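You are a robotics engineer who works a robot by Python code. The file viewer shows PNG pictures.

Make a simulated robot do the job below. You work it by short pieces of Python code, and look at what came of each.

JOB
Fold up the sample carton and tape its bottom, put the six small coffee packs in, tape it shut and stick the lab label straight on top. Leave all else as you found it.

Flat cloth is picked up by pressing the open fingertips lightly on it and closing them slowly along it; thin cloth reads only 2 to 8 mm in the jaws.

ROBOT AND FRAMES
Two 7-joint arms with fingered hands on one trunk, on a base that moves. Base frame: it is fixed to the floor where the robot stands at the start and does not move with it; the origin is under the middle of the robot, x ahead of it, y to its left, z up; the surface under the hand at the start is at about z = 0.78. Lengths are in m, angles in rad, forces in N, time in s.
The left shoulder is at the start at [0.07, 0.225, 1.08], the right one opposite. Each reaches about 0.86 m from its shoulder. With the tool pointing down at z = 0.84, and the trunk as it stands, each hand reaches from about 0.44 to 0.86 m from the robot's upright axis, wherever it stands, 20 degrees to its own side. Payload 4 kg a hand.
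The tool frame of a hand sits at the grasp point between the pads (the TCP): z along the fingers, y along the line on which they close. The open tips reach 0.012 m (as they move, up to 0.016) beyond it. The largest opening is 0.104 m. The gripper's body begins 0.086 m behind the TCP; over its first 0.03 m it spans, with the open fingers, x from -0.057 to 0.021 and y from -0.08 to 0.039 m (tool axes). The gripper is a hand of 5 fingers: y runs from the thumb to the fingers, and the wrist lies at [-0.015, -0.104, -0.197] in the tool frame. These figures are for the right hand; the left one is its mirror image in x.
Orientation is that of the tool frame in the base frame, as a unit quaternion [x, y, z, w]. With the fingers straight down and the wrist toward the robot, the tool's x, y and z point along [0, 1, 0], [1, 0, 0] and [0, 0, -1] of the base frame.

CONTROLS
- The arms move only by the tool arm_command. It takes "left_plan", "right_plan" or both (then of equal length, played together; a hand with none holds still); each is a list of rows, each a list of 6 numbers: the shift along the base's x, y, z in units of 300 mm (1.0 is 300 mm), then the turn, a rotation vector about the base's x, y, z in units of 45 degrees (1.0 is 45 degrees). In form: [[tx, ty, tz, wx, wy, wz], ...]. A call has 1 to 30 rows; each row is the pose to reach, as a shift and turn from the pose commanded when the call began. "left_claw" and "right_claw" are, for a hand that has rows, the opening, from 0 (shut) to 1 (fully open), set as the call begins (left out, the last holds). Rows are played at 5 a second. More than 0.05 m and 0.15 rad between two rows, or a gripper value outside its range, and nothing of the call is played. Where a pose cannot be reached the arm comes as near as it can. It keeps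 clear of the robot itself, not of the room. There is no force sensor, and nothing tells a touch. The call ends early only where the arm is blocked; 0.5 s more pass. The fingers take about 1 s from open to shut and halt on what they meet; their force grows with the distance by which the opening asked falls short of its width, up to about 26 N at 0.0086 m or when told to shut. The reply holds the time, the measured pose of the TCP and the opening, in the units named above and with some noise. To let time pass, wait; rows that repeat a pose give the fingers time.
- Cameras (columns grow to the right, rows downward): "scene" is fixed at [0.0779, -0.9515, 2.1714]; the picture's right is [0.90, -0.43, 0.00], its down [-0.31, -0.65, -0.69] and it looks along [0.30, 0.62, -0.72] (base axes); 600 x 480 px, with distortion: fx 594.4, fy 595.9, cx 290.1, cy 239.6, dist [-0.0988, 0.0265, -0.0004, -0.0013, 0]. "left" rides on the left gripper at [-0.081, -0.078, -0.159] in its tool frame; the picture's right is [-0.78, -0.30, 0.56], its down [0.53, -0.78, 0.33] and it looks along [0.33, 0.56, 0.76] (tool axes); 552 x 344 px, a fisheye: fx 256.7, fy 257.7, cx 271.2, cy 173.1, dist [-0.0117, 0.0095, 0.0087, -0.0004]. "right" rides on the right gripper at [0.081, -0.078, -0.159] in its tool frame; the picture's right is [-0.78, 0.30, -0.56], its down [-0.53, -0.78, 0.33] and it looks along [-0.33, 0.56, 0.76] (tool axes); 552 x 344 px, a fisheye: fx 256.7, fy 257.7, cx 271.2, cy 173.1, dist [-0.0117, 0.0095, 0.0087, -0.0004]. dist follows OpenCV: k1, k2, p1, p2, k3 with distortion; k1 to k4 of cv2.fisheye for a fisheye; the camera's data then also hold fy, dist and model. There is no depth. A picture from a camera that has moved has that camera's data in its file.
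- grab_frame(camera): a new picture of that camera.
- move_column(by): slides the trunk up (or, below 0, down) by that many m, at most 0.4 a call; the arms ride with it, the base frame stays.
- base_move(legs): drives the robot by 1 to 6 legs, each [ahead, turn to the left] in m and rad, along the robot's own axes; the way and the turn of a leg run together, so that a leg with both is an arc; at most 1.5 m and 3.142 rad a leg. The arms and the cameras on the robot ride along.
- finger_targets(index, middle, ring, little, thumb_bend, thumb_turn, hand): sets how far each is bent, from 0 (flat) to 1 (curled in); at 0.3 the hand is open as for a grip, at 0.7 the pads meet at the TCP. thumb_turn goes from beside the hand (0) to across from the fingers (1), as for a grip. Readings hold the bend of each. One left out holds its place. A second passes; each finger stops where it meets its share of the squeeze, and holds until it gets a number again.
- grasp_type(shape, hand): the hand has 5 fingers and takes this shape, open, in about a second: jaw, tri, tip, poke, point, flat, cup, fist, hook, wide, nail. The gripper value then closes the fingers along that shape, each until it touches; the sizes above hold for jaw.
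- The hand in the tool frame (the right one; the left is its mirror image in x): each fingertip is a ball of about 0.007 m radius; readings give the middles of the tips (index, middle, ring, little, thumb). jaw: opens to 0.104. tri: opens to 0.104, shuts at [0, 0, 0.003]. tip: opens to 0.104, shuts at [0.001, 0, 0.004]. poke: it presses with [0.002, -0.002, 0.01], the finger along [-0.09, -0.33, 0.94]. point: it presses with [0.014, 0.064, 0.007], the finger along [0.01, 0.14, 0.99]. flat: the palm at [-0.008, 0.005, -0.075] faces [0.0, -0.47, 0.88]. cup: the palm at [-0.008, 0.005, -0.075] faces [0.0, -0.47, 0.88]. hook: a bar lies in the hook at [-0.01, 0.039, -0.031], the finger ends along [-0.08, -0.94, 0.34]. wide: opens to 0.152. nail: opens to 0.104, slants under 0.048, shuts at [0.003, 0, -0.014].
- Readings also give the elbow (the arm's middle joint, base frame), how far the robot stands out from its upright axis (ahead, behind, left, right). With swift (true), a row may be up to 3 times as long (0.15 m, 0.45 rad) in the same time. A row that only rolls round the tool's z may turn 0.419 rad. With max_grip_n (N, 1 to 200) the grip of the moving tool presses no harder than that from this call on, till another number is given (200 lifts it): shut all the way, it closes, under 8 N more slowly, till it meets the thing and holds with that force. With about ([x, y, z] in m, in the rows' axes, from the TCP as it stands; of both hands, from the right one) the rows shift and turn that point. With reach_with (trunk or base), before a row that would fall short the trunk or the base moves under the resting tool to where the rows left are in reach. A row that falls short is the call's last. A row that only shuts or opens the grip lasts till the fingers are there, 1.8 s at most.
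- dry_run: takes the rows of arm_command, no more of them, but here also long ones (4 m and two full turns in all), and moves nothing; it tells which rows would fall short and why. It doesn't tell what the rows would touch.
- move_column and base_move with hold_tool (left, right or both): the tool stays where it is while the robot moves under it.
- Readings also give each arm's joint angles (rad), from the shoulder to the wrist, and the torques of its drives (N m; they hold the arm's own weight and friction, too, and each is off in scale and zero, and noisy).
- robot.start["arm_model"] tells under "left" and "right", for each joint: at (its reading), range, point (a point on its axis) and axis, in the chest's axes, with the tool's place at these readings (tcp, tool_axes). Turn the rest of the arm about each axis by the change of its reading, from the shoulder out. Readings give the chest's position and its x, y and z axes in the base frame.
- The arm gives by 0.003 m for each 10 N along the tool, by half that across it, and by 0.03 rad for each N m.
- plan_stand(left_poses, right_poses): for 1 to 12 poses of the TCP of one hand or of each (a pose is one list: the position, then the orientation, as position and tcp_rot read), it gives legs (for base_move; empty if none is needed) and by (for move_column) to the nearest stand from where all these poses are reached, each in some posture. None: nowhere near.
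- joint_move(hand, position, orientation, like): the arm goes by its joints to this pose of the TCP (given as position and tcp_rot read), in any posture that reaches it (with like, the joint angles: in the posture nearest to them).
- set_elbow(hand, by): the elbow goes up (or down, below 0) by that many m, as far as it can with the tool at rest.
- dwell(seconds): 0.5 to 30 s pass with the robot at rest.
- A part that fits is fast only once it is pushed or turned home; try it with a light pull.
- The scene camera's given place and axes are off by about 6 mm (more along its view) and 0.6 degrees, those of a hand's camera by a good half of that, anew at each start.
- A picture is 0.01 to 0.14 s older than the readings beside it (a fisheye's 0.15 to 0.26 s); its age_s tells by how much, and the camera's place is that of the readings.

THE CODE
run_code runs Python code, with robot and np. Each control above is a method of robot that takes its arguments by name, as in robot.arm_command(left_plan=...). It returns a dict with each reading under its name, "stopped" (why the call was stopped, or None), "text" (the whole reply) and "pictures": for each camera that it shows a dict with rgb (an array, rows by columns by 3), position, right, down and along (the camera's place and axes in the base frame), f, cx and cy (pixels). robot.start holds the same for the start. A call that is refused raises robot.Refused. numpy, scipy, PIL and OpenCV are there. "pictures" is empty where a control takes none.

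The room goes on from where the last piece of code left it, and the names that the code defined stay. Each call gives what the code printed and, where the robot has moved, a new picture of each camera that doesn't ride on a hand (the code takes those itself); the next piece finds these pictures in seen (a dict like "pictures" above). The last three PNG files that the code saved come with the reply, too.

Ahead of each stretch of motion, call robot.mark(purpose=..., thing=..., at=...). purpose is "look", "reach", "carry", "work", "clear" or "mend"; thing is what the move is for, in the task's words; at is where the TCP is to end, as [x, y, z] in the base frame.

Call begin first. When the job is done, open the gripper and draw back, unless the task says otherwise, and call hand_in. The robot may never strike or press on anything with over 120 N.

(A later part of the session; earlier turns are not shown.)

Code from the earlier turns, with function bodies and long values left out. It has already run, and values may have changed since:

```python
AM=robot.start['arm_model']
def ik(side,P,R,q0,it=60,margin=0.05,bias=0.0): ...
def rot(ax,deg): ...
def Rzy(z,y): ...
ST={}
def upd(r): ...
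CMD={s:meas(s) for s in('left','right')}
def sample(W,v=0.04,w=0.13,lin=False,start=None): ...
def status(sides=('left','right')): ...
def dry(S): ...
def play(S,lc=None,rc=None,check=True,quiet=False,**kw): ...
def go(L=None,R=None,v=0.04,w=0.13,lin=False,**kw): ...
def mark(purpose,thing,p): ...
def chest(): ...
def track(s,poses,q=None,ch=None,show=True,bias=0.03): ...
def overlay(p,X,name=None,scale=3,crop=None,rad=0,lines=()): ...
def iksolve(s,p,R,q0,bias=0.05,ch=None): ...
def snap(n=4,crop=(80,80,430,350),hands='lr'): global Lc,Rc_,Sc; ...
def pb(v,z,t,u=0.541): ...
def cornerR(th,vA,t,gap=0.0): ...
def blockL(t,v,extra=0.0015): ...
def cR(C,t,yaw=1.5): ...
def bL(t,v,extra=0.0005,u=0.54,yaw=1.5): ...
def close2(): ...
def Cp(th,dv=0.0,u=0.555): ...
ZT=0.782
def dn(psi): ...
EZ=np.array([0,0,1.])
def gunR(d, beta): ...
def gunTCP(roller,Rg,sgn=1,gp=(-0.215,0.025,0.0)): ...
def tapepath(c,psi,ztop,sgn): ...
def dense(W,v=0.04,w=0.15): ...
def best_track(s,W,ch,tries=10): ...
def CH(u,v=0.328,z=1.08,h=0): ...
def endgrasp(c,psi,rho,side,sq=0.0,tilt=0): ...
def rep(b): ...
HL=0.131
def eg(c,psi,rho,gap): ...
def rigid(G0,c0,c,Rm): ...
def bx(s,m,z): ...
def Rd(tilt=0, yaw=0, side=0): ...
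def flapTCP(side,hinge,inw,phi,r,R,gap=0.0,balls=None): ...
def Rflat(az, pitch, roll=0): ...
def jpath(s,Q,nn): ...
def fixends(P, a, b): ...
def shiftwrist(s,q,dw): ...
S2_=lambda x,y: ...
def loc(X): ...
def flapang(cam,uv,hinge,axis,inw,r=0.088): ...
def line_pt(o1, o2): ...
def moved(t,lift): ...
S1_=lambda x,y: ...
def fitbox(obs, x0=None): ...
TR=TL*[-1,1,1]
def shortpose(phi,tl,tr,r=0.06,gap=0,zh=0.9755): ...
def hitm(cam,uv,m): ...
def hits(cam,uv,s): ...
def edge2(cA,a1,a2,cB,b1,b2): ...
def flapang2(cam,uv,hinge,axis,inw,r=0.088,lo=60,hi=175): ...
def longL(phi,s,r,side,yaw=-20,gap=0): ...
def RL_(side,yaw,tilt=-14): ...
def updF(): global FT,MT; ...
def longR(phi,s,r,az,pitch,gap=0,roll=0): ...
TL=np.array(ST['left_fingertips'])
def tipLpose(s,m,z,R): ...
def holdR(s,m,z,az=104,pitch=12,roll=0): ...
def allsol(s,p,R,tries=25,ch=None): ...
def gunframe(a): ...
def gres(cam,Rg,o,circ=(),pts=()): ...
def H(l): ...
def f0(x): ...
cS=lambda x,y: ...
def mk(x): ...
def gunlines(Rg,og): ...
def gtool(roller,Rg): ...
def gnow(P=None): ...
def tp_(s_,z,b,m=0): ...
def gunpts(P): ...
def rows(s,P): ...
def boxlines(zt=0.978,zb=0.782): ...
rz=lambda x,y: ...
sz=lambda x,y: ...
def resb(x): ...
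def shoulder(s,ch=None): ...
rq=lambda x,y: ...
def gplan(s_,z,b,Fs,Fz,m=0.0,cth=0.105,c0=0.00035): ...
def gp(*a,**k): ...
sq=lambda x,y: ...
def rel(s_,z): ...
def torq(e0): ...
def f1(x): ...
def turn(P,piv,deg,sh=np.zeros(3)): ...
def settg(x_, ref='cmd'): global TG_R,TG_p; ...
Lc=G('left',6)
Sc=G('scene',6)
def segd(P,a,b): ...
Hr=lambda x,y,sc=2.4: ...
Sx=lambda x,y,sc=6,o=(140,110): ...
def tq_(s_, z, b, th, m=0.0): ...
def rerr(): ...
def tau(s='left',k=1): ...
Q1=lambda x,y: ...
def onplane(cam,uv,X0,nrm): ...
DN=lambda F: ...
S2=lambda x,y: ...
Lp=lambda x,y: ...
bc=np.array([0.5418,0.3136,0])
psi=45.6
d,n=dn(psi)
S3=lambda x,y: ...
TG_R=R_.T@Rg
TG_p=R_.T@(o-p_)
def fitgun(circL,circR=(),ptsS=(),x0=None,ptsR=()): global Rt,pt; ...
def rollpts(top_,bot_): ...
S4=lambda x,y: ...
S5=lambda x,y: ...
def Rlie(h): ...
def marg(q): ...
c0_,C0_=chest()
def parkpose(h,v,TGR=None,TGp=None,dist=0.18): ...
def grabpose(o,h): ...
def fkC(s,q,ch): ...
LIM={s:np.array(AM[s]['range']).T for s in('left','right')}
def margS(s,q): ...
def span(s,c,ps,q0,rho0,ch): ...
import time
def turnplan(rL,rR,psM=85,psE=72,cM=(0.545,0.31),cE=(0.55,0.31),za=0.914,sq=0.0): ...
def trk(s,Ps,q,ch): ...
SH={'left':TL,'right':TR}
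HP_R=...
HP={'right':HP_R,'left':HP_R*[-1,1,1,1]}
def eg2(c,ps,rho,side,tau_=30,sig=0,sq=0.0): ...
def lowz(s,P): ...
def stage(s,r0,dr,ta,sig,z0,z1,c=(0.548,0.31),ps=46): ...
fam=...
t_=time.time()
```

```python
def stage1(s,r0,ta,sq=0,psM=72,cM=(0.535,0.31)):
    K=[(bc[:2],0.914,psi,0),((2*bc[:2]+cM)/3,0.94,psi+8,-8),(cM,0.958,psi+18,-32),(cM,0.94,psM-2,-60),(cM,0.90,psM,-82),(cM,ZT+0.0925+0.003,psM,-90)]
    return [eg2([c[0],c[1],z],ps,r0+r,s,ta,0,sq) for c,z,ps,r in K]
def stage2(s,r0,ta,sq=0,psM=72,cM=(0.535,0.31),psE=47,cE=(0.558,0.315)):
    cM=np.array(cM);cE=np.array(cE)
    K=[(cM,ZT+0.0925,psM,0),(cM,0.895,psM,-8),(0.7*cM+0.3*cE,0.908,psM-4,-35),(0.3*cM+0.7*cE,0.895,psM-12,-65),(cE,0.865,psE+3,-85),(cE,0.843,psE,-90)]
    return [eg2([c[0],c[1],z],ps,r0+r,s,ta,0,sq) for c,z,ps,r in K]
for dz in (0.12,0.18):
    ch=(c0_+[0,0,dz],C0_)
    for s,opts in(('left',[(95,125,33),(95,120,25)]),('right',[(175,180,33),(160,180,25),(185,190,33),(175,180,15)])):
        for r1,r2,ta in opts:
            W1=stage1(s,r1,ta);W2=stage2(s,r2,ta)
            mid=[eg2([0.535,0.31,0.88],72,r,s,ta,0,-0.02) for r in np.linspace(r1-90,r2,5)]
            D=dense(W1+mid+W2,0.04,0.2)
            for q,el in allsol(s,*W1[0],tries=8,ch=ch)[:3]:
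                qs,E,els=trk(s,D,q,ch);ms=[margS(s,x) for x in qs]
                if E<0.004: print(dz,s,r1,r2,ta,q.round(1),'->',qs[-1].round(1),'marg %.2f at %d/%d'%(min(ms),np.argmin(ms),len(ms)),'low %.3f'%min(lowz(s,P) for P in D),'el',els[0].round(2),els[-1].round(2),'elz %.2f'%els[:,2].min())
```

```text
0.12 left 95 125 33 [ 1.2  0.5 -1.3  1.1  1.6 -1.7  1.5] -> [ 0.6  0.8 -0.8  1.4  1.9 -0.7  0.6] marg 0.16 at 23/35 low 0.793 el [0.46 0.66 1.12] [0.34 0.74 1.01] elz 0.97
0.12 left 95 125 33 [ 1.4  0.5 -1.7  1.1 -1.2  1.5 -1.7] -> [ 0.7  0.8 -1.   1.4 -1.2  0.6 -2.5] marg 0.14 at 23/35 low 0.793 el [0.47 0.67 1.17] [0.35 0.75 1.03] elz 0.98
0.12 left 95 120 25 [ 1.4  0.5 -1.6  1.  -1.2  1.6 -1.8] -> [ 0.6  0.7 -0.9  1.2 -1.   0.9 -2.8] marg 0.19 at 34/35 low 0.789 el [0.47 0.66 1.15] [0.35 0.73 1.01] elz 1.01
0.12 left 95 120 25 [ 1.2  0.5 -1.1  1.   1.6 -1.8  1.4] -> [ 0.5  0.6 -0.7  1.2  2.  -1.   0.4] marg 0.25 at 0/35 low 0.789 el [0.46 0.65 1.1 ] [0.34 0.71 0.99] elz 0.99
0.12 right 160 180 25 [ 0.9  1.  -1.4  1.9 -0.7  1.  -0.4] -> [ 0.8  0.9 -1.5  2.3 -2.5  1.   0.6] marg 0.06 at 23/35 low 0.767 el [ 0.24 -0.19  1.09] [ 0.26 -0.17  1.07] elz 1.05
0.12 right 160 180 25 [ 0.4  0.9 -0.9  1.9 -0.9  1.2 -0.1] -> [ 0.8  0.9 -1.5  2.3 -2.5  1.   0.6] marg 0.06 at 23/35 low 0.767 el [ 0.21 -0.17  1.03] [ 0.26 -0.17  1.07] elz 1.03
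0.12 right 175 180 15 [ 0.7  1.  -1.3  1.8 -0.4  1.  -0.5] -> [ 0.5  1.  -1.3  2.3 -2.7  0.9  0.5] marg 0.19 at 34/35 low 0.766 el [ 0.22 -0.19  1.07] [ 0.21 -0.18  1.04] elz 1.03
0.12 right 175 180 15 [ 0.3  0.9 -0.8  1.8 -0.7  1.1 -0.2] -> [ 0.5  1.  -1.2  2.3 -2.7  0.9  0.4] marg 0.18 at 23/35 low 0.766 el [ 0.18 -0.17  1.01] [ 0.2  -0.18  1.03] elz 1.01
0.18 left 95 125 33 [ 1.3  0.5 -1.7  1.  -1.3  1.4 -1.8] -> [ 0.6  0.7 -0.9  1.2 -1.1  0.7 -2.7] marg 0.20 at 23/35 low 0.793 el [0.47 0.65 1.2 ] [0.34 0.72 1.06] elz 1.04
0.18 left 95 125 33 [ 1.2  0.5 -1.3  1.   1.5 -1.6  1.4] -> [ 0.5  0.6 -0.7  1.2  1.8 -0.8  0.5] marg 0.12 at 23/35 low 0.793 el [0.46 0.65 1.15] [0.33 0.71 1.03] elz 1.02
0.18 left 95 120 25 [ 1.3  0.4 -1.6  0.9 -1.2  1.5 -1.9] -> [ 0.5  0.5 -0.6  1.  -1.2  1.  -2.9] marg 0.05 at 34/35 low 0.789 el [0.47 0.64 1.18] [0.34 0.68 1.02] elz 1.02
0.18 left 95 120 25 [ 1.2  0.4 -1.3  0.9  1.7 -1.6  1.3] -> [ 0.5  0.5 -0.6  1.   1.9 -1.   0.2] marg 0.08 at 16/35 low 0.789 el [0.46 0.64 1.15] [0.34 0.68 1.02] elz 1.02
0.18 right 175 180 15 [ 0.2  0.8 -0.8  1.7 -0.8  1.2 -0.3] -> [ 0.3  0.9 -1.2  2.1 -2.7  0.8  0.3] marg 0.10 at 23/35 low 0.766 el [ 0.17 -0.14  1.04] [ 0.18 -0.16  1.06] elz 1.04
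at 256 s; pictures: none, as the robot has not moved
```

```python
def pivR(c,R,ps=None,sq=0.0):
    d_,n_=dn(psi if ps is None else ps);b=TR@R.T;dep=b@d_;w=np.exp((dep-dep.max())/0.002);cen=(w[:,None]*b).sum(0)/w.sum();cen=cen-(cen@d_)*d_
    return np.array(c)-d_*(0.133+0.007+dep.max()-sq)-cen,R
qR=np.array(ST['right_joint angles']);cand=[]
for dz in (0.06,0.12):
  ch=(c0_+[0,0,dz],C0_);cand=[]
  for az in (60,75,90,105):
    for pitch in (-45,-30,-15,0):
        for roll in (-40,-20,0,20,40):
            R=Rflat(az,pitch,roll);tipd=(TR@R.T@d).max()+0.007;oth=((HP_R[:9,:3]@R.T)@d+HP_R[:9,3]).max()
            if tipd-oth<0.005: continue
            Ps=[pivR([0.555,0.31,z],R) for z in (0.84,0.91,0.97)]
            if lowz('right',Ps[0])<0.792: continue
            q=qR.copy();ms=[];ok=True
            for P in Ps:
                q,e,a,el=iksolve('right',*P,q,ch=ch,bias=0.1);ok&=e<0.002 and a<0.02;ms.append(margS('right',q))
            if ok: cand.append((round(min(ms),2),az,pitch,roll,round(tipd-oth,3),np.sort(TR@R.T@d)[::-1][:3].round(4),q.round(1),el.round(2),round(lowz('right',Ps[0]),3)))
  cand.sort(key=lambda x:-x[0])
  for c_ in cand[:6]: print(dz,*c_)
for dz in (0,0.06,0.12):
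  ch=(c0_+[0,0,dz],C0_)
  for r0 in (-10,5):
    W=[endgrasp([0.55,0.31,z],46,r0+r,'left') for r,z in((0,0.875),(10,0.895),(45,0.91),(80,0.87),(90,0.843))]
    q,e,a,el=iksolve('left',*W[0],fam['left'][0]*[1,1,1,1,1,1,-1],ch=ch,bias=0.1);qs,E,els=trk('left',dense(W),q,ch)
    print('left',dz,r0,qs[0].round(2),qs[-1].round(2),round(E,4),'low',round(lowz('left',W[0]),3),round(lowz('left',W[-1]),3))
```

```text
0.06 0.45 90 -30 0 0.006 [0.0246 0.02   0.0096] [ 0.   0.5 -0.1  2.1  2.1 -1.3 -1.2] [ 0.15 -0.08  0.87] 0.798
0.06 0.44 105 -15 -20 0.01 [0.0265 0.0212 0.0102] [ 0.2  0.7 -0.3  2.1  2.1 -1.3 -1.4] [ 0.18 -0.12  0.91] 0.803
0.06 0.29 75 -30 0 0.009 [0.0147 0.0147 0.0078] [-0.1  0.5 -0.   2.2  2.  -1.  -1.1] [ 0.1  -0.07  0.86] 0.801
0.06 0.29 105 0 -40 0.016 [0.0202 0.0181 0.0094] [ 0.2  0.8 -0.3  2.2  1.9 -1.2 -1.7] [ 0.17 -0.15  0.93] 0.807
0.06 0.26 90 -15 -20 0.009 [0.0193 0.0173 0.0087] [ 0.   0.7 -0.2  2.3  1.9 -1.1 -1.3] [ 0.14 -0.12  0.9 ] 0.806
0.06 0.25 60 -30 20 0.007 [0.0126 0.0117 0.0068] [-0.2  0.5 -0.   2.3  1.9 -0.9 -0.8] [ 0.09 -0.06  0.86] 0.801
0.12 0.56 90 -30 0 0.006 [0.0246 0.02   0.0096] [-0.   0.5 -0.2  1.9  2.1 -1.3 -1.4] [ 0.13 -0.07  0.92] 0.798
0.12 0.54 105 -15 -20 0.01 [0.0265 0.0212 0.0102] [ 0.1  0.7 -0.3  2.   2.1 -1.3 -1.6] [ 0.16 -0.11  0.95] 0.803
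0.12 0.42 75 -30 0 0.009 [0.0147 0.0147 0.0078] [-0.2  0.5 -0.1  2.1  2.  -1.1 -1.3] [ 0.08 -0.05  0.92] 0.801
0.12 0.38 60 -30 20 0.007 [0.0126 0.0117 0.0068] [-0.2  0.4 -0.   2.1  2.  -1.  -1. ] [ 0.07 -0.04  0.91] 0.801
0.12 0.38 105 0 -40 0.016 [0.0202 0.0181 0.0094] [ 0.1  0.8 -0.3  2.1  1.9 -1.2 -1.8] [ 0.15 -0.14  0.97] 0.807
0.12 0.37 90 -15 -20 0.009 [0.0193 0.0173 0.0087] [-0.1  0.6 -0.2  2.1  1.9 -1.1 -1.5] [ 0.11 -0.1   0.94] 0.806
left 0 -10 [ 0.74  0.31 -0.18  0.8   2.02 -1.7  -0.16] [ 1.08  0.41 -0.81  0.73  1.77 -1.89  1.1 ] 0.0 low 0.795 0.79
left 0 5 [ 0.74  0.39 -0.29  0.92  2.   -1.62  0.1 ] [ 1.24  0.34 -1.18  0.51  1.97 -1.96  1.18] 0.0 low 0.812 0.789
left 0.06 -10 [ 0.81  0.23 -0.07  0.47  1.83 -1.81 -0.4 ] [ 1.05  0.31 -0.74  0.51  1.62 -1.87  0.91] 0.0 low 0.795 0.79
left 0.06 5 [ 0.75  0.32 -0.26  0.69  1.91 -1.69 -0.09] [ 1.2   0.19 -1.04  0.2   1.72 -1.95  0.95] 0.0029 low 0.812 0.789
left 0.12 -10 [ 0.72  0.2   0.05  0.5   1.7  -1.78 -0.47] [ 1.08  0.18 -0.58  0.15  1.36 -1.8   0.66] 0.0198 low 0.795 0.79
left 0.12 5 [ 0.88  0.2   0.11  0.24  1.45 -1.79 -0.39] [ 1.1   0.16 -0.66  0.17  1.32 -1.88  0.89] 0.0151 low 0.812 0.789
at 256 s; pictures: none, as the robot has not moved
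```

```python
def column(by,hold=None):
    z0=chest()[0][2];kw={} if hold is None else {'hold_tool':hold}
    r=upd(robot.move_column(by=by,**kw));dz_=chest()[0][2]-z0
    for s in('left','right'):
        if hold not in(s,'both'): CMD[s]=(CMD[s][0]+by*EZ,CMD[s][1])
    print('column',round(dz_,4),r['stopped']);status()
mark('clear','carton, taped bottom',CMD['right'][0]+0.15*EZ)
column(0.15)
q_now=np.array(ST['left_joint angles'])
Ppk,opk=parkpose(-12,0.715);Phov=(Ppk[0]+0.08*EZ,Ppk[1]);print(opk)
qh,e,a,el=iksolve('left',*Phov,[-0.7,0.1,0.2,2.2,2.34,1.25,-1.82],bias=0.1);print(qh.round(2),e,a,el)
PL=fixends(jpath('left',[q_now,qh],24),CMD['left'],Phov)
for P in PL[::3]:
    g=gunpts(P);print({k:v.round(2).tolist() for k,v in g.items()})
print(dry({'left':dense(PL,0.045,0.14)[1:]})[:400])
```

```text
column 0.1496 None
left p [0.7344 0.4155 1.3874] err mm [-0.2 -1.3 -1.9] rot [-0.1  1.   0.1] w 0.0231 q [ 1.29  0.36 -0.17  0.96  2.24 -1.53 -2.31] elb [0.48 0.63 1.17]
right p [0.5887 0.2628 1.1231] err mm [ 1.5 -0.6 -0.9] rot [ 0.  -0.1  0.1] w 0.0 q [ 1.46  0.54 -1.33  1.35  2.44 -1.3  -1.24] elb [ 0.41 -0.09  1.21]
[0.5427 0.6481 0.811 ]
[-0.74  0.06  0.19  2.3   2.3   1.32 -1.79] 3.99459206251731e-05 0.00020756842568541993 [-0.0311  0.5837  0.9833]
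{'roller': [0.66, 0.44, 1.17], 'roll': [0.65, 0.43, 1.29], 'butt': [0.72, 0.51, 1.45], 'tcp': [0.73, 0.42, 1.39], 'wrist': [0.74, 0.64, 1.35], 'cam': [0.72, 0.57, 1.27]}
{'roller': [0.65, 0.37, 1.14], 'roll': [0.67, 0.39, 1.26], 'butt': [0.77, 0.51, 1.38], 'tcp': [0.78, 0.41, 1.33], 'wrist': [0.73, 0.61, 1.25], 'cam': [0.7, 0.53, 1.19]}
{'roller': [0.65, 0.32, 1.12], 'roll': [0.7, 0.37, 1.22], 'butt': [0.79, 0.53, 1.29], 'tcp': [0.81, 0.43, 1.25], 'wrist': [0.7, 0.59, 1.16], 'cam': [0.68, 0.49, 1.13]}
{'roller': [0.66, 0.3, 1.1], 'roll': [0.72, 0.38, 1.18], 'butt': [0.78, 0.57, 1.19], 'tcp': [0.82, 0.47, 1.17], 'wrist': [0.65, 0.58, 1.08], 'cam': [0.65, 0.48, 1.08]}
{'roller': [0.67, 0.32, 1.08], 'roll': [0.72, 0.43, 1.12], 'butt': [0.74, 0.62, 1.08], 'tcp': [0.79, 0.52, 1.07], 'wrist': [0.58, 0.58, 1.02], 'cam': [0.61, 0.48, 1.03]}
{'roller': [0.68, 0.37, 1.05], 'roll': [0.71, 0.49, 1.05], 'butt': [0.65, 0.66, 0.99], 'tcp': [0.73, 0.59, 0.97], 'wrist': [0.51, 0.58, 0.97], 'cam': [0.57, 0.49, 0.99]}
{'roller': [0.67, 0.45, 0.99], 'roll': [0.66, 0.57, 0.98], 'butt': [0.54, 0.71, 0.92], 'tcp': [0.63, 0.66, 0.89], 'wrist': [0.43, 0.58, 0.95], 'cam': [0.51, 0.52, 0.96]}
{'roller': [0.63, 0.55, 0.94], 'roll': [0.57, 0.65, 0.92], 'butt': [0.4, 0.73, 0.88], 'tcp': [0.5, 0.71, 0.83], 'wrist': [0.35, 0.59, 0.95], 'cam': [0.45, 0.56, 0.94]}
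{'roller': [0.54, 0.65, 0.89], 'roll': [0.45, 0.73, 0.89], 'butt': [0.26, 0.74, 0.89], 'tcp': [0.34, 0.75, 0.82], 'wrist': [0.28, 0.59, 0.97], 'cam': [0.38, 0.6, 0.94]}
every row is in reach
left fingertips at the last pose, as now bent (base frame): [[0.186, 0.779, 0.863], [0.17, 0.766, 0.861], [0.155, 0.762, 0.863], [0.146, 0.772, 0.858], [0.184, 0.811, 0.843]]
at 259 s; pictures: scene
```

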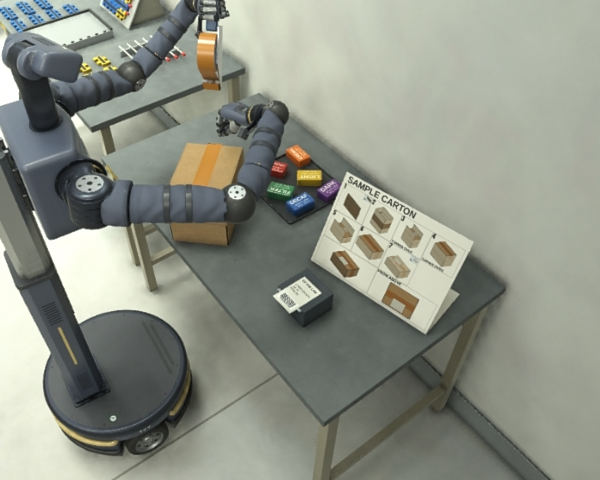

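```python
N=len(PL)-1
bump=lambda t:np.interp(t,[0,0.15,0.4,0.65,0.85,1],[0,0.4,0.9,1,0.75,0])
PL2=[(p+bump(i/N)*np.array([-0.01,0.05,0.065]),R) for i,(p,R) in enumerate(PL)]
SL=sample({'left':PL2[1:]},0.047,0.14)['left']
RP=Rflat(80,-30);Pr=pivR([bc[0],bc[1],0.914+0.12],RP,sq=-0.03)
SR=sample({'right':[((CMD['right'][0]+Pr[0])/2+[0,-0.02,0.02],Rflat(95,-12)),Pr]},0.035,0.12)['right']
S={'left':SL,'right':SR+[SR[-1]]*(len(SL)-len(SR))};print(len(SL),len(SR))
def hpts(s,P): return P[0]+HP[s][:,:3]@P[1].T
def boxd(X,zt=0.972):
    l=np.array([loc(x) for x in X]);e=np.c_[np.abs(l[:,0])-0.133,np.abs(l[:,1])-0.0925,l[:,2]-zt];return np.linalg.norm(np.maximum(e,0),axis=1)
print('gun-carton',min(boxd(list(gunpts(P).values())).min() for P in SL).round(3),'gun-right hand',min(np.linalg.norm(np.array(list(gunpts(P).values()))[:,None]-np.r_[hpts('right',Q),[Q[0]]][None],axis=2).min() for P,Q in zip(S['left'],S['right'])).round(3),'right-carton',min((boxd(hpts('right',Q))-HP_R[:,3]).min() for Q in SR).round(3))
print('max v',max(max(v[1] for v in gunpts(P).values()) for P in SL).round(3));r=track('left',SL);print(dry(S)[:300])
```

```text
25 7
gun-carton 0.108 gun-right hand 0.167 right-carton 0.067
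max v 0.766
left 0 [ 1.21  0.33 -0.09  1.01  2.19 -1.45 -2.27] 0.0 0.0 [0.48 0.62 1.15]
left 3 [ 0.97  0.23  0.11  1.21  2.03 -1.16 -2.08] 0.0 0.0 [0.45 0.59 1.08]
left 7 [ 0.65  0.16  0.21  1.49  1.83 -0.73 -1.77] 0.0 0.0 [0.39 0.58 0.99]
left 10 [ 0.39  0.19  0.2   1.7   1.52 -0.36 -1.31] 0.0 0.0 [0.32 0.59 0.95]
left 14 [ 0.16 -0.14  0.49  1.95  0.61 -0.46 -0.57] 0.0 0.0 [0.24 0.5  0.92]
left 17 [-0.02 -0.27  0.58  2.11  0.08 -0.52 -0.08] 0.0 0.0 [0.18 0.46 0.92]
left 21 [-0.35 -0.31  0.53  2.25 -0.55 -0.73  0.64] 0.0 0.0 [0.07 0.46 0.94]
left 24 [-0.65 -0.24  0.37  2.3  -0.88 -1.06  1.11] 0.0 0.0 [-0.01  0.48  0.97]
 worst 0.0 0.0
every row is in reach
left fingertips at the last pose, as now bent (base frame): [[0.186, 0.779, 0.863], [0.17, 0.766, 0.861], [0.155, 0.762, 0.863], [0.146, 0.772, 0.858], [0.184, 0.811, 0.843]]
right fingertips at the last pose, as now bent (base frame): [[0.333, 0.282, 1.026], [0.349, 0.279, 1.0
at 259 s; pictures: scene
```

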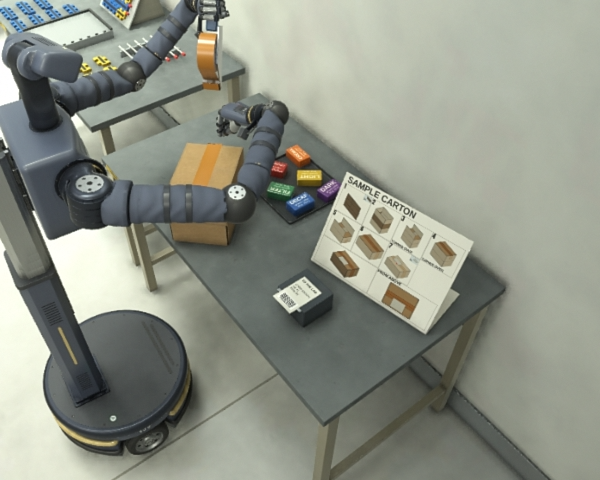

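```python
mark('carry','tape gun, to the near edge of the table',Ppk[0])
play(S)
snap(crop=(60,80,260,260))
o,Rg=gnow();print(o,Rg.round(2))
overlay(Lc,[], 'l.png',2.2,lines=gunlines(Rg,o)+[([0.377,0.5,0.782],[0.377,0.815,0.782]),([0.377,0.815,0.782],[0.7,0.815,0.782])])
overlay(Sc,[], 's.png',6,(50,80,270,260),lines=gunlines(Rg,o))
```

```text
left p [0.3385 0.7493 0.8201] err mm [-2.5 -1.2 -2.6] rot [-0.6  0.5  0.6] w 0.023 q [-0.76  0.3   0.07  2.3   2.38  1.51 -1.62] elb [-0.02  0.66  1.  ]
right p [0.386  0.2023 1.027 ] err mm [-0.6 -0.   2.1] rot [-0.  -0.3  0. ] w 0.0 q [ 0.06  1.2  -0.63  2.2   2.87 -0.71 -1.97] elb [ 0.13 -0.21  1.11]
[0.5418 0.6498 0.8879] [[ 0.98  0.2   0.01]
 [-0.2   0.98  0.01]
 [-0.01 -0.01  1.  ]]
at 264 s; pictures: scene, r.png, l.png, s.png
```

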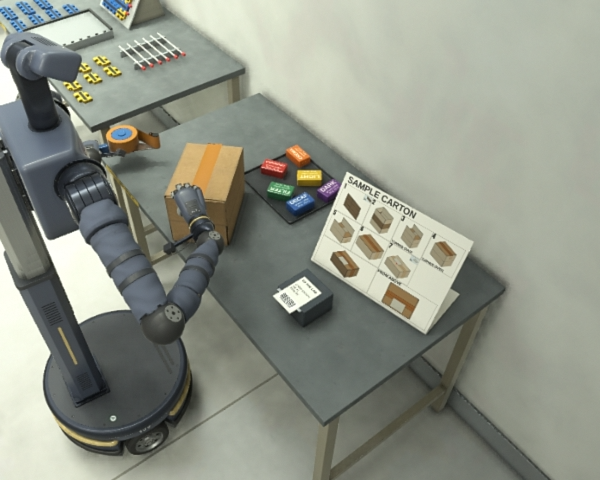

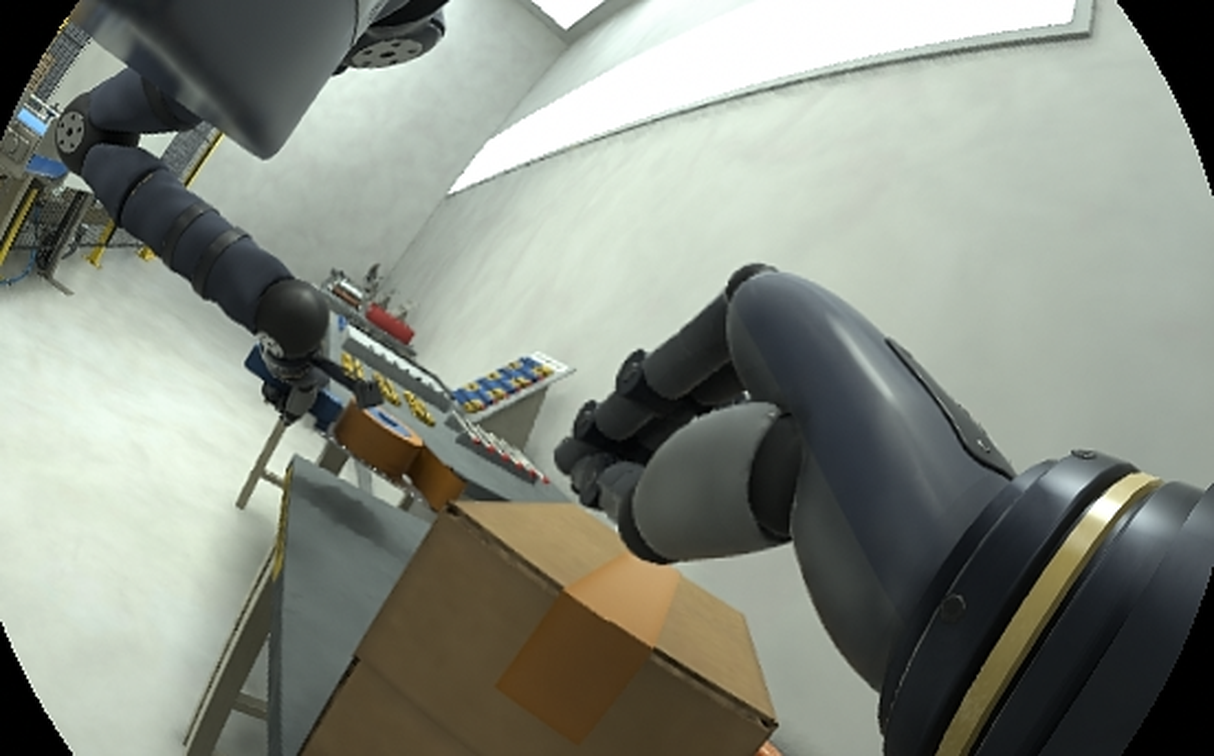

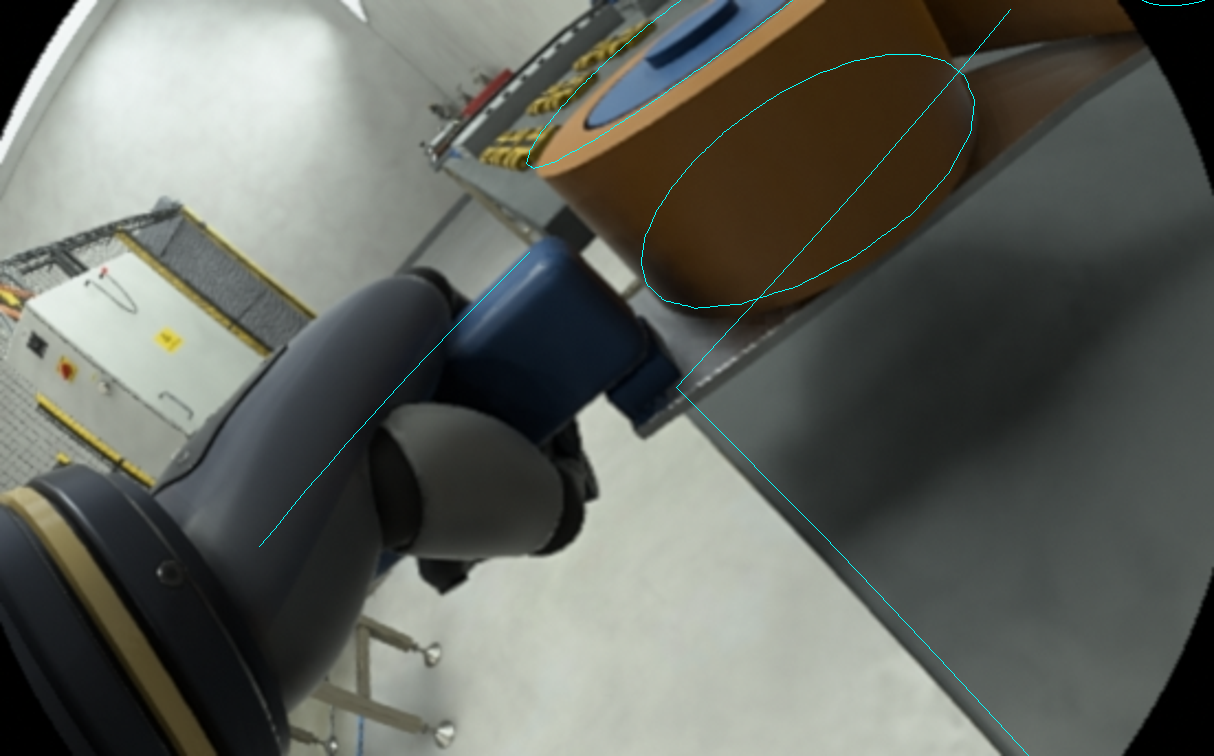

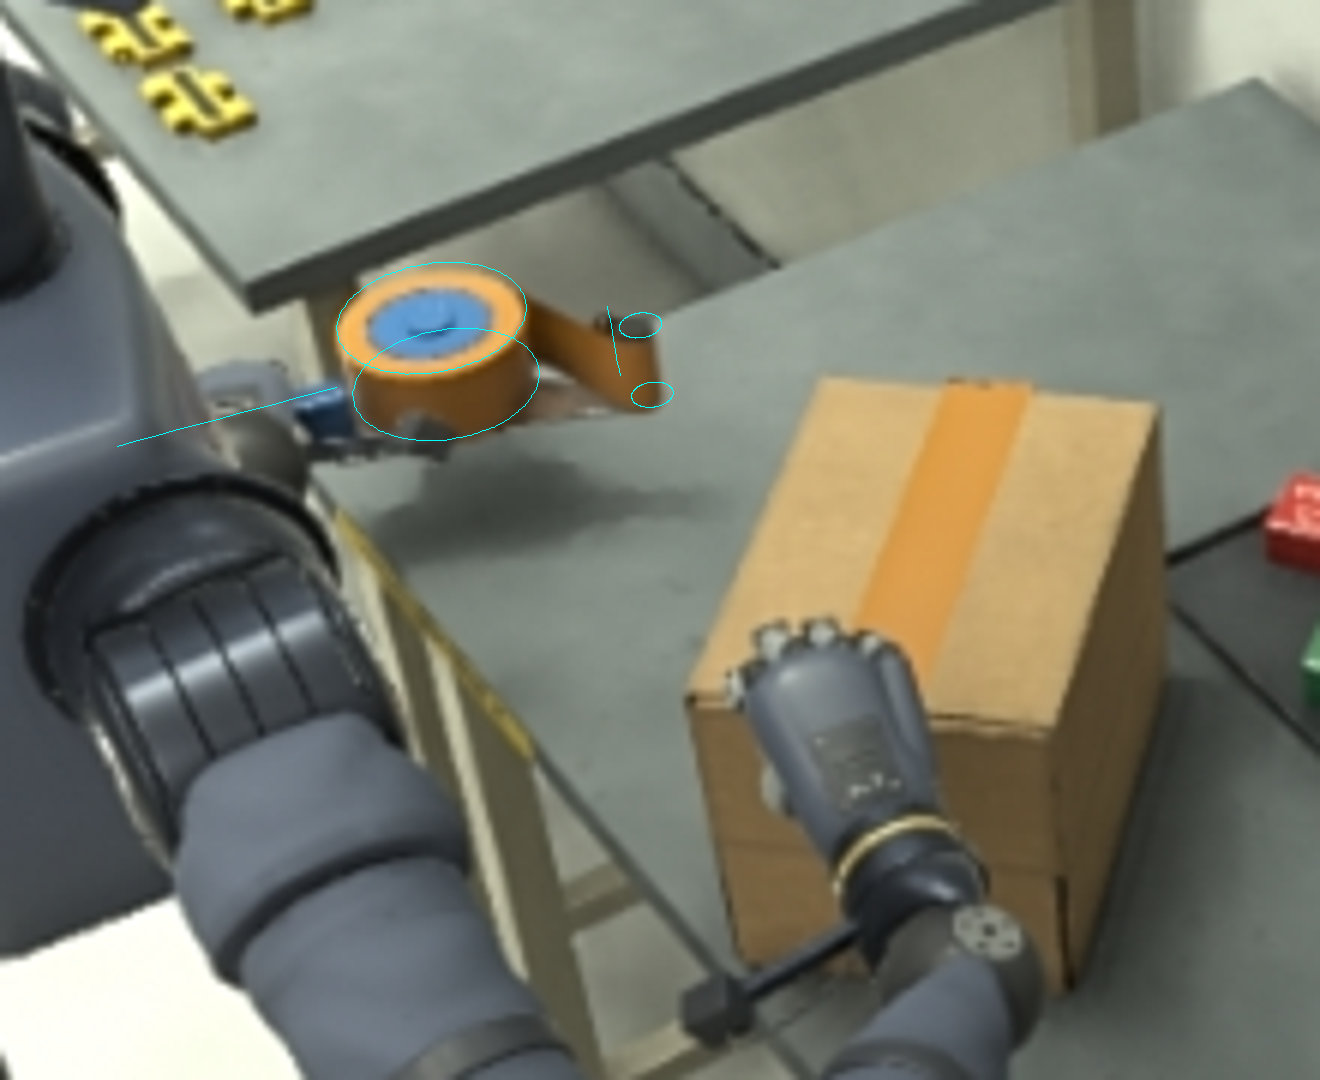

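```python
print('handle in tool',(TG_p+TG_R@[-0.19,0.031,0]).round(3),(TG_p+TG_R@[-0.26,0.031,0]).round(3))
go(L=[(Ppk[0]+0.02*EZ,Ppk[1]),(Ppk[0]+0.0005*EZ,Ppk[1])],v=[0.025,0.008])
mark('clear','tape gun',Ppk[0]+0.12*EZ)
upd(robot.finger_targets(hand='left',thumb_bend=0.3,index=0.3,middle=0.3,ring=0.3,little=0.3,thumb_turn=1.0))
print(ST['left_bend'],np.array(ST['left_fingertips']).round(3));status(['left'])
snap(crop=(60,80,260,260))
Rg=rot(EZ,-12)
overlay(Lc,[], 'l.png',2.2,lines=gunlines(Rg,opk))
overlay(Sc,[], 's.png',6,(50,80,270,260),lines=gunlines(Rg,opk))
```

```text
handle in tool [-0.028  0.004 -0.074] [ 0.041 -0.004 -0.073]
left p [0.3395 0.7489 0.7489] err mm [-1.5 -1.5  5.7] rot [-0.2 -1.   0.7] w 0.0231 q [-0.71  0.26  0.02  2.04  2.29  1.36 -1.44] elb [-0.02  0.65  0.98]
[0.79, 0.81, 0.78, 0.74, 0.35, 1.0] [[-0.006  0.006 -0.023]
 [ 0.01  -0.006 -0.018]
 [ 0.026 -0.008 -0.019]
 [ 0.041  0.003 -0.019]
 [ 0.012 -0.053  0.002]]
left p [0.3393 0.7486 0.7481] err mm [-1.7 -1.8  4.9] rot [-0.6 -1.4  0.7] w 0.0508 q [-0.71  0.26  0.02  2.05  2.3   1.36 -1.43] elb [-0.01  0.64  0.98]
at 267 s; pictures: scene, r.png, l.png, s.png
```

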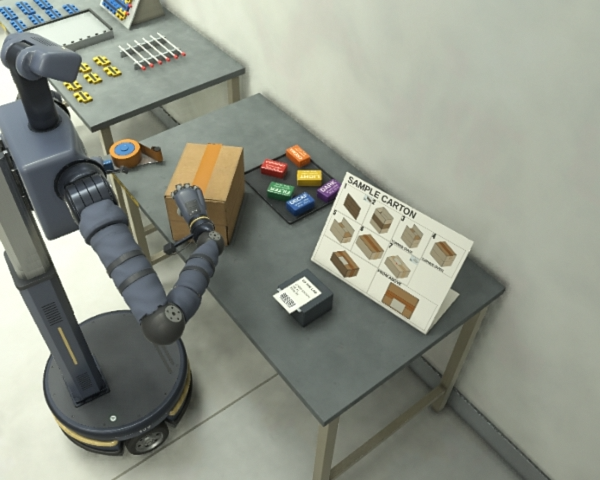

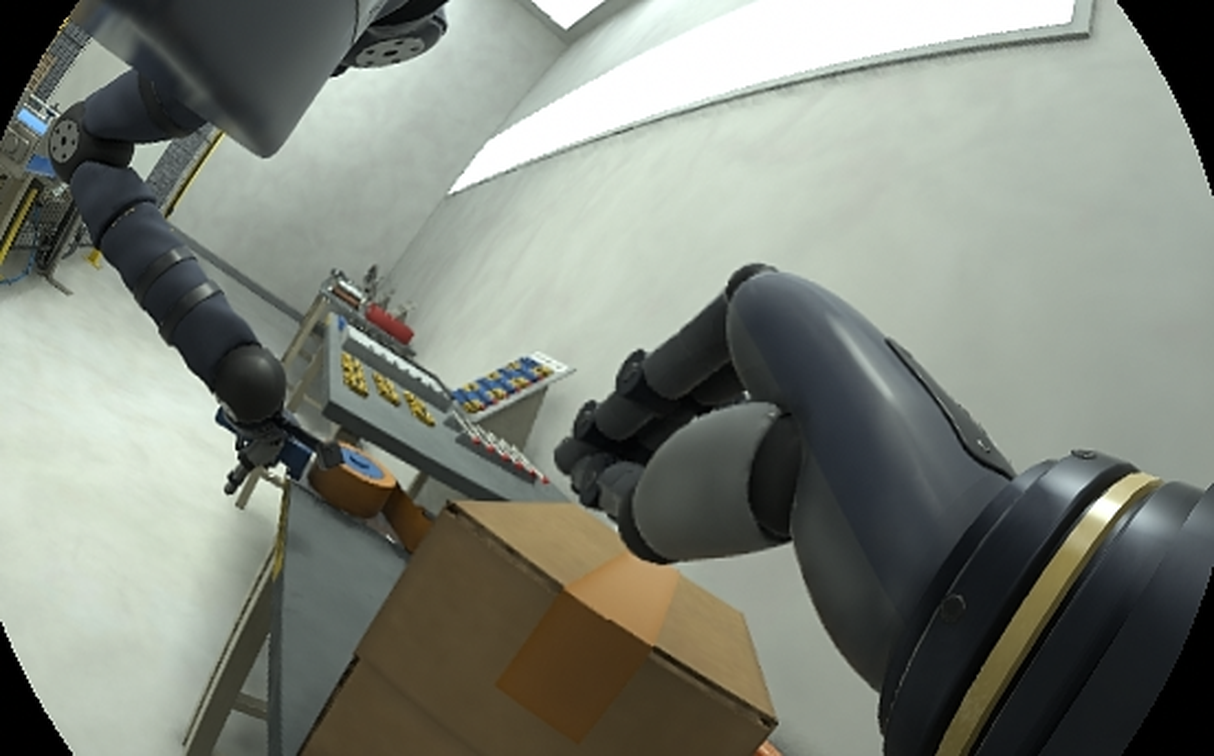

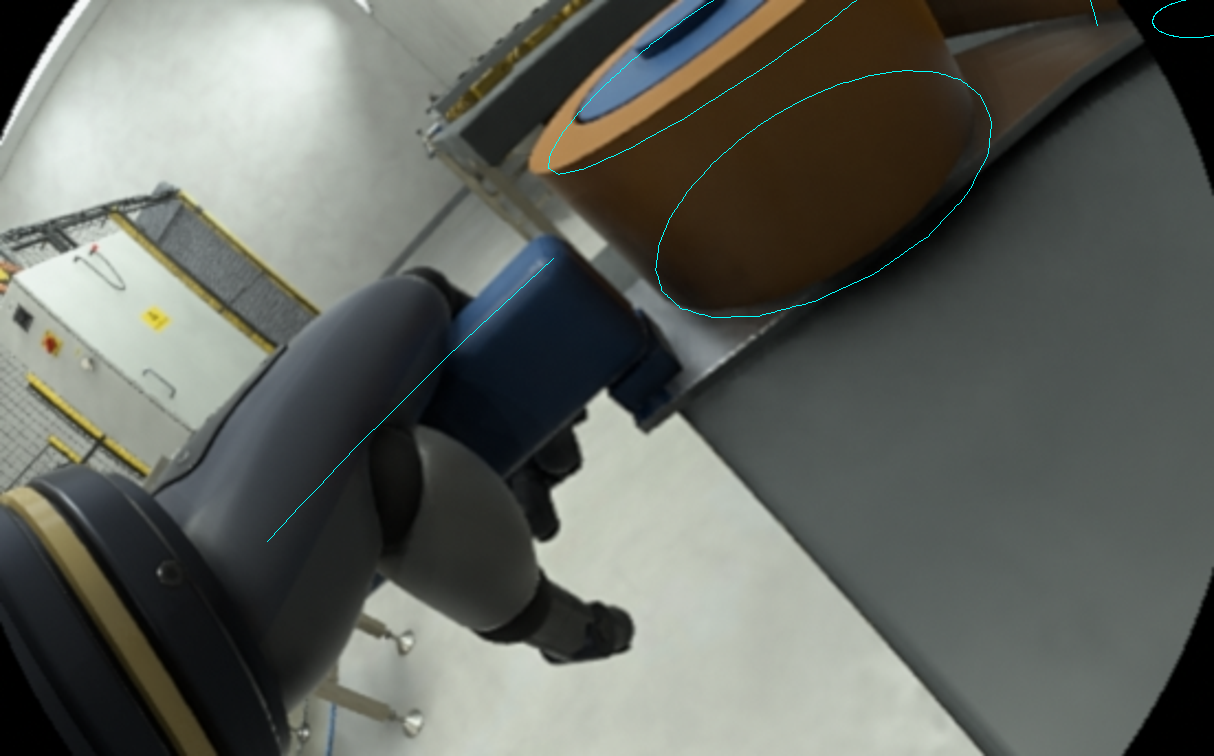

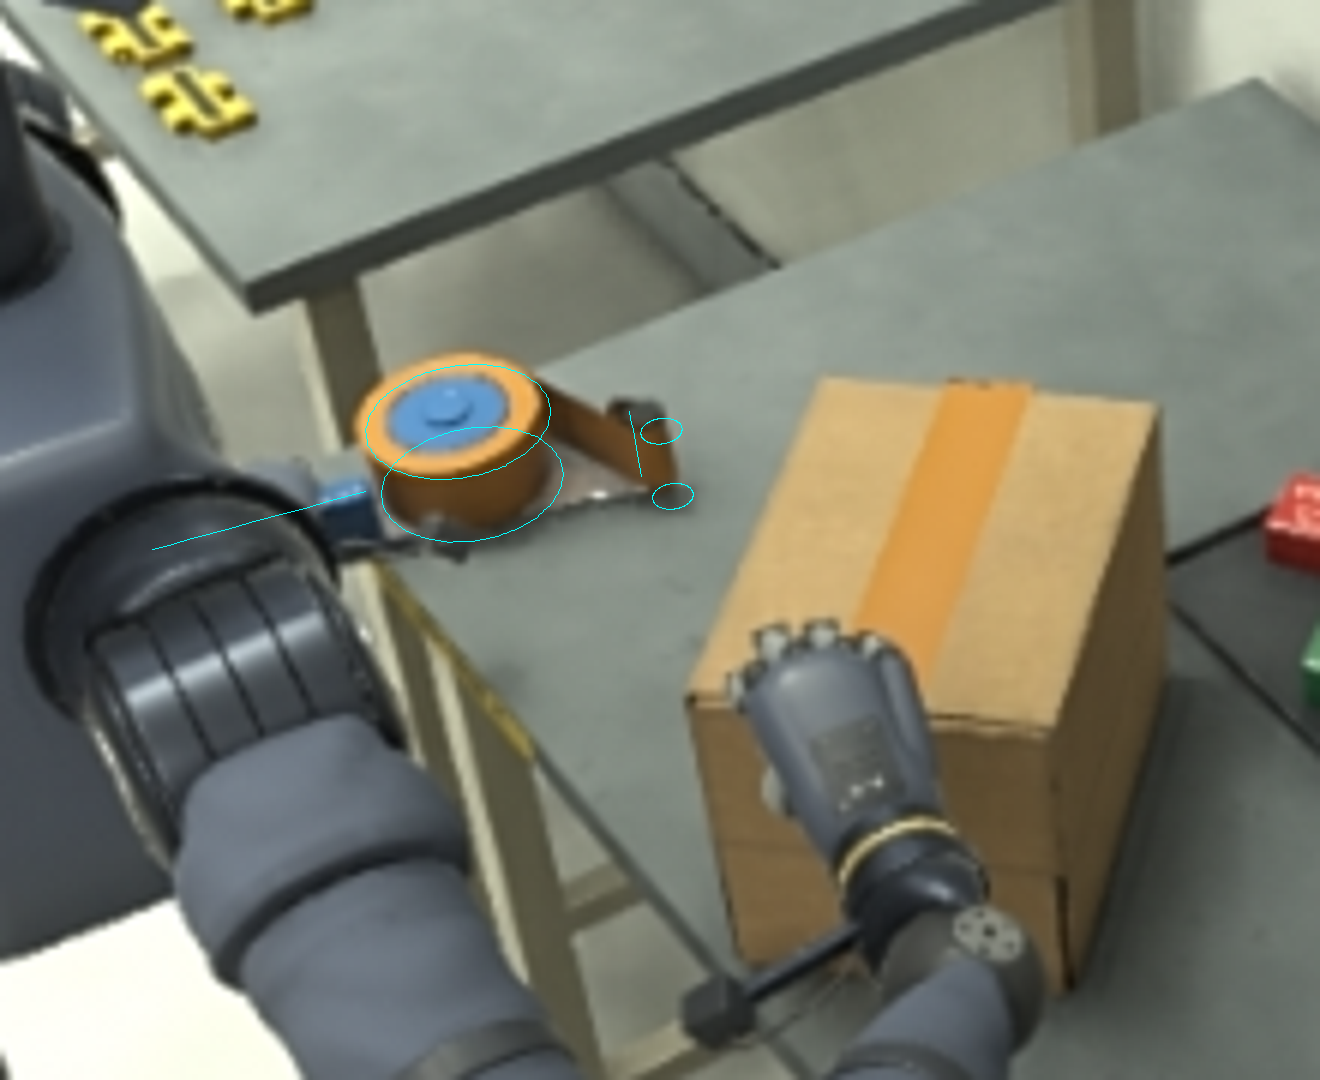

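```python
p_,R_=CMD['left']
go(L=[(p_+0.009*EZ,R_),(p_+0.012*EZ,R_)],v=[0.003,0.0015],lin=True,lc=0.95)
print(ST['left_bend'],np.array(ST['left_fingertips']).round(3))
snap(crop=(60,80,260,260))
overlay(Lc,[], 'l.png',2.2,lines=gunlines(Rg,opk))
overlay(Sc,[], 's.png',6,(50,80,270,260),lines=gunlines(Rg,opk))
```

```text
left p [0.3375 0.7499 0.7545] err mm [-3.5 -0.6 -0.7] rot [-0.7 -0.7  0.5] w 0.0966 q [-0.72  0.26  0.02  2.08  2.31  1.38 -1.46] elb [-0.02  0.64  0.99]
[0.32, 0.32, 0.32, 0.35, 0.33, 0.98] [[-0.006  0.056  0.004]
 [ 0.011  0.056  0.004]
 [ 0.027  0.057  0.001]
 [ 0.042  0.052 -0.016]
 [ 0.    -0.057  0.002]]
at 269 s; pictures: scene, r.png, l.png, s.png
```

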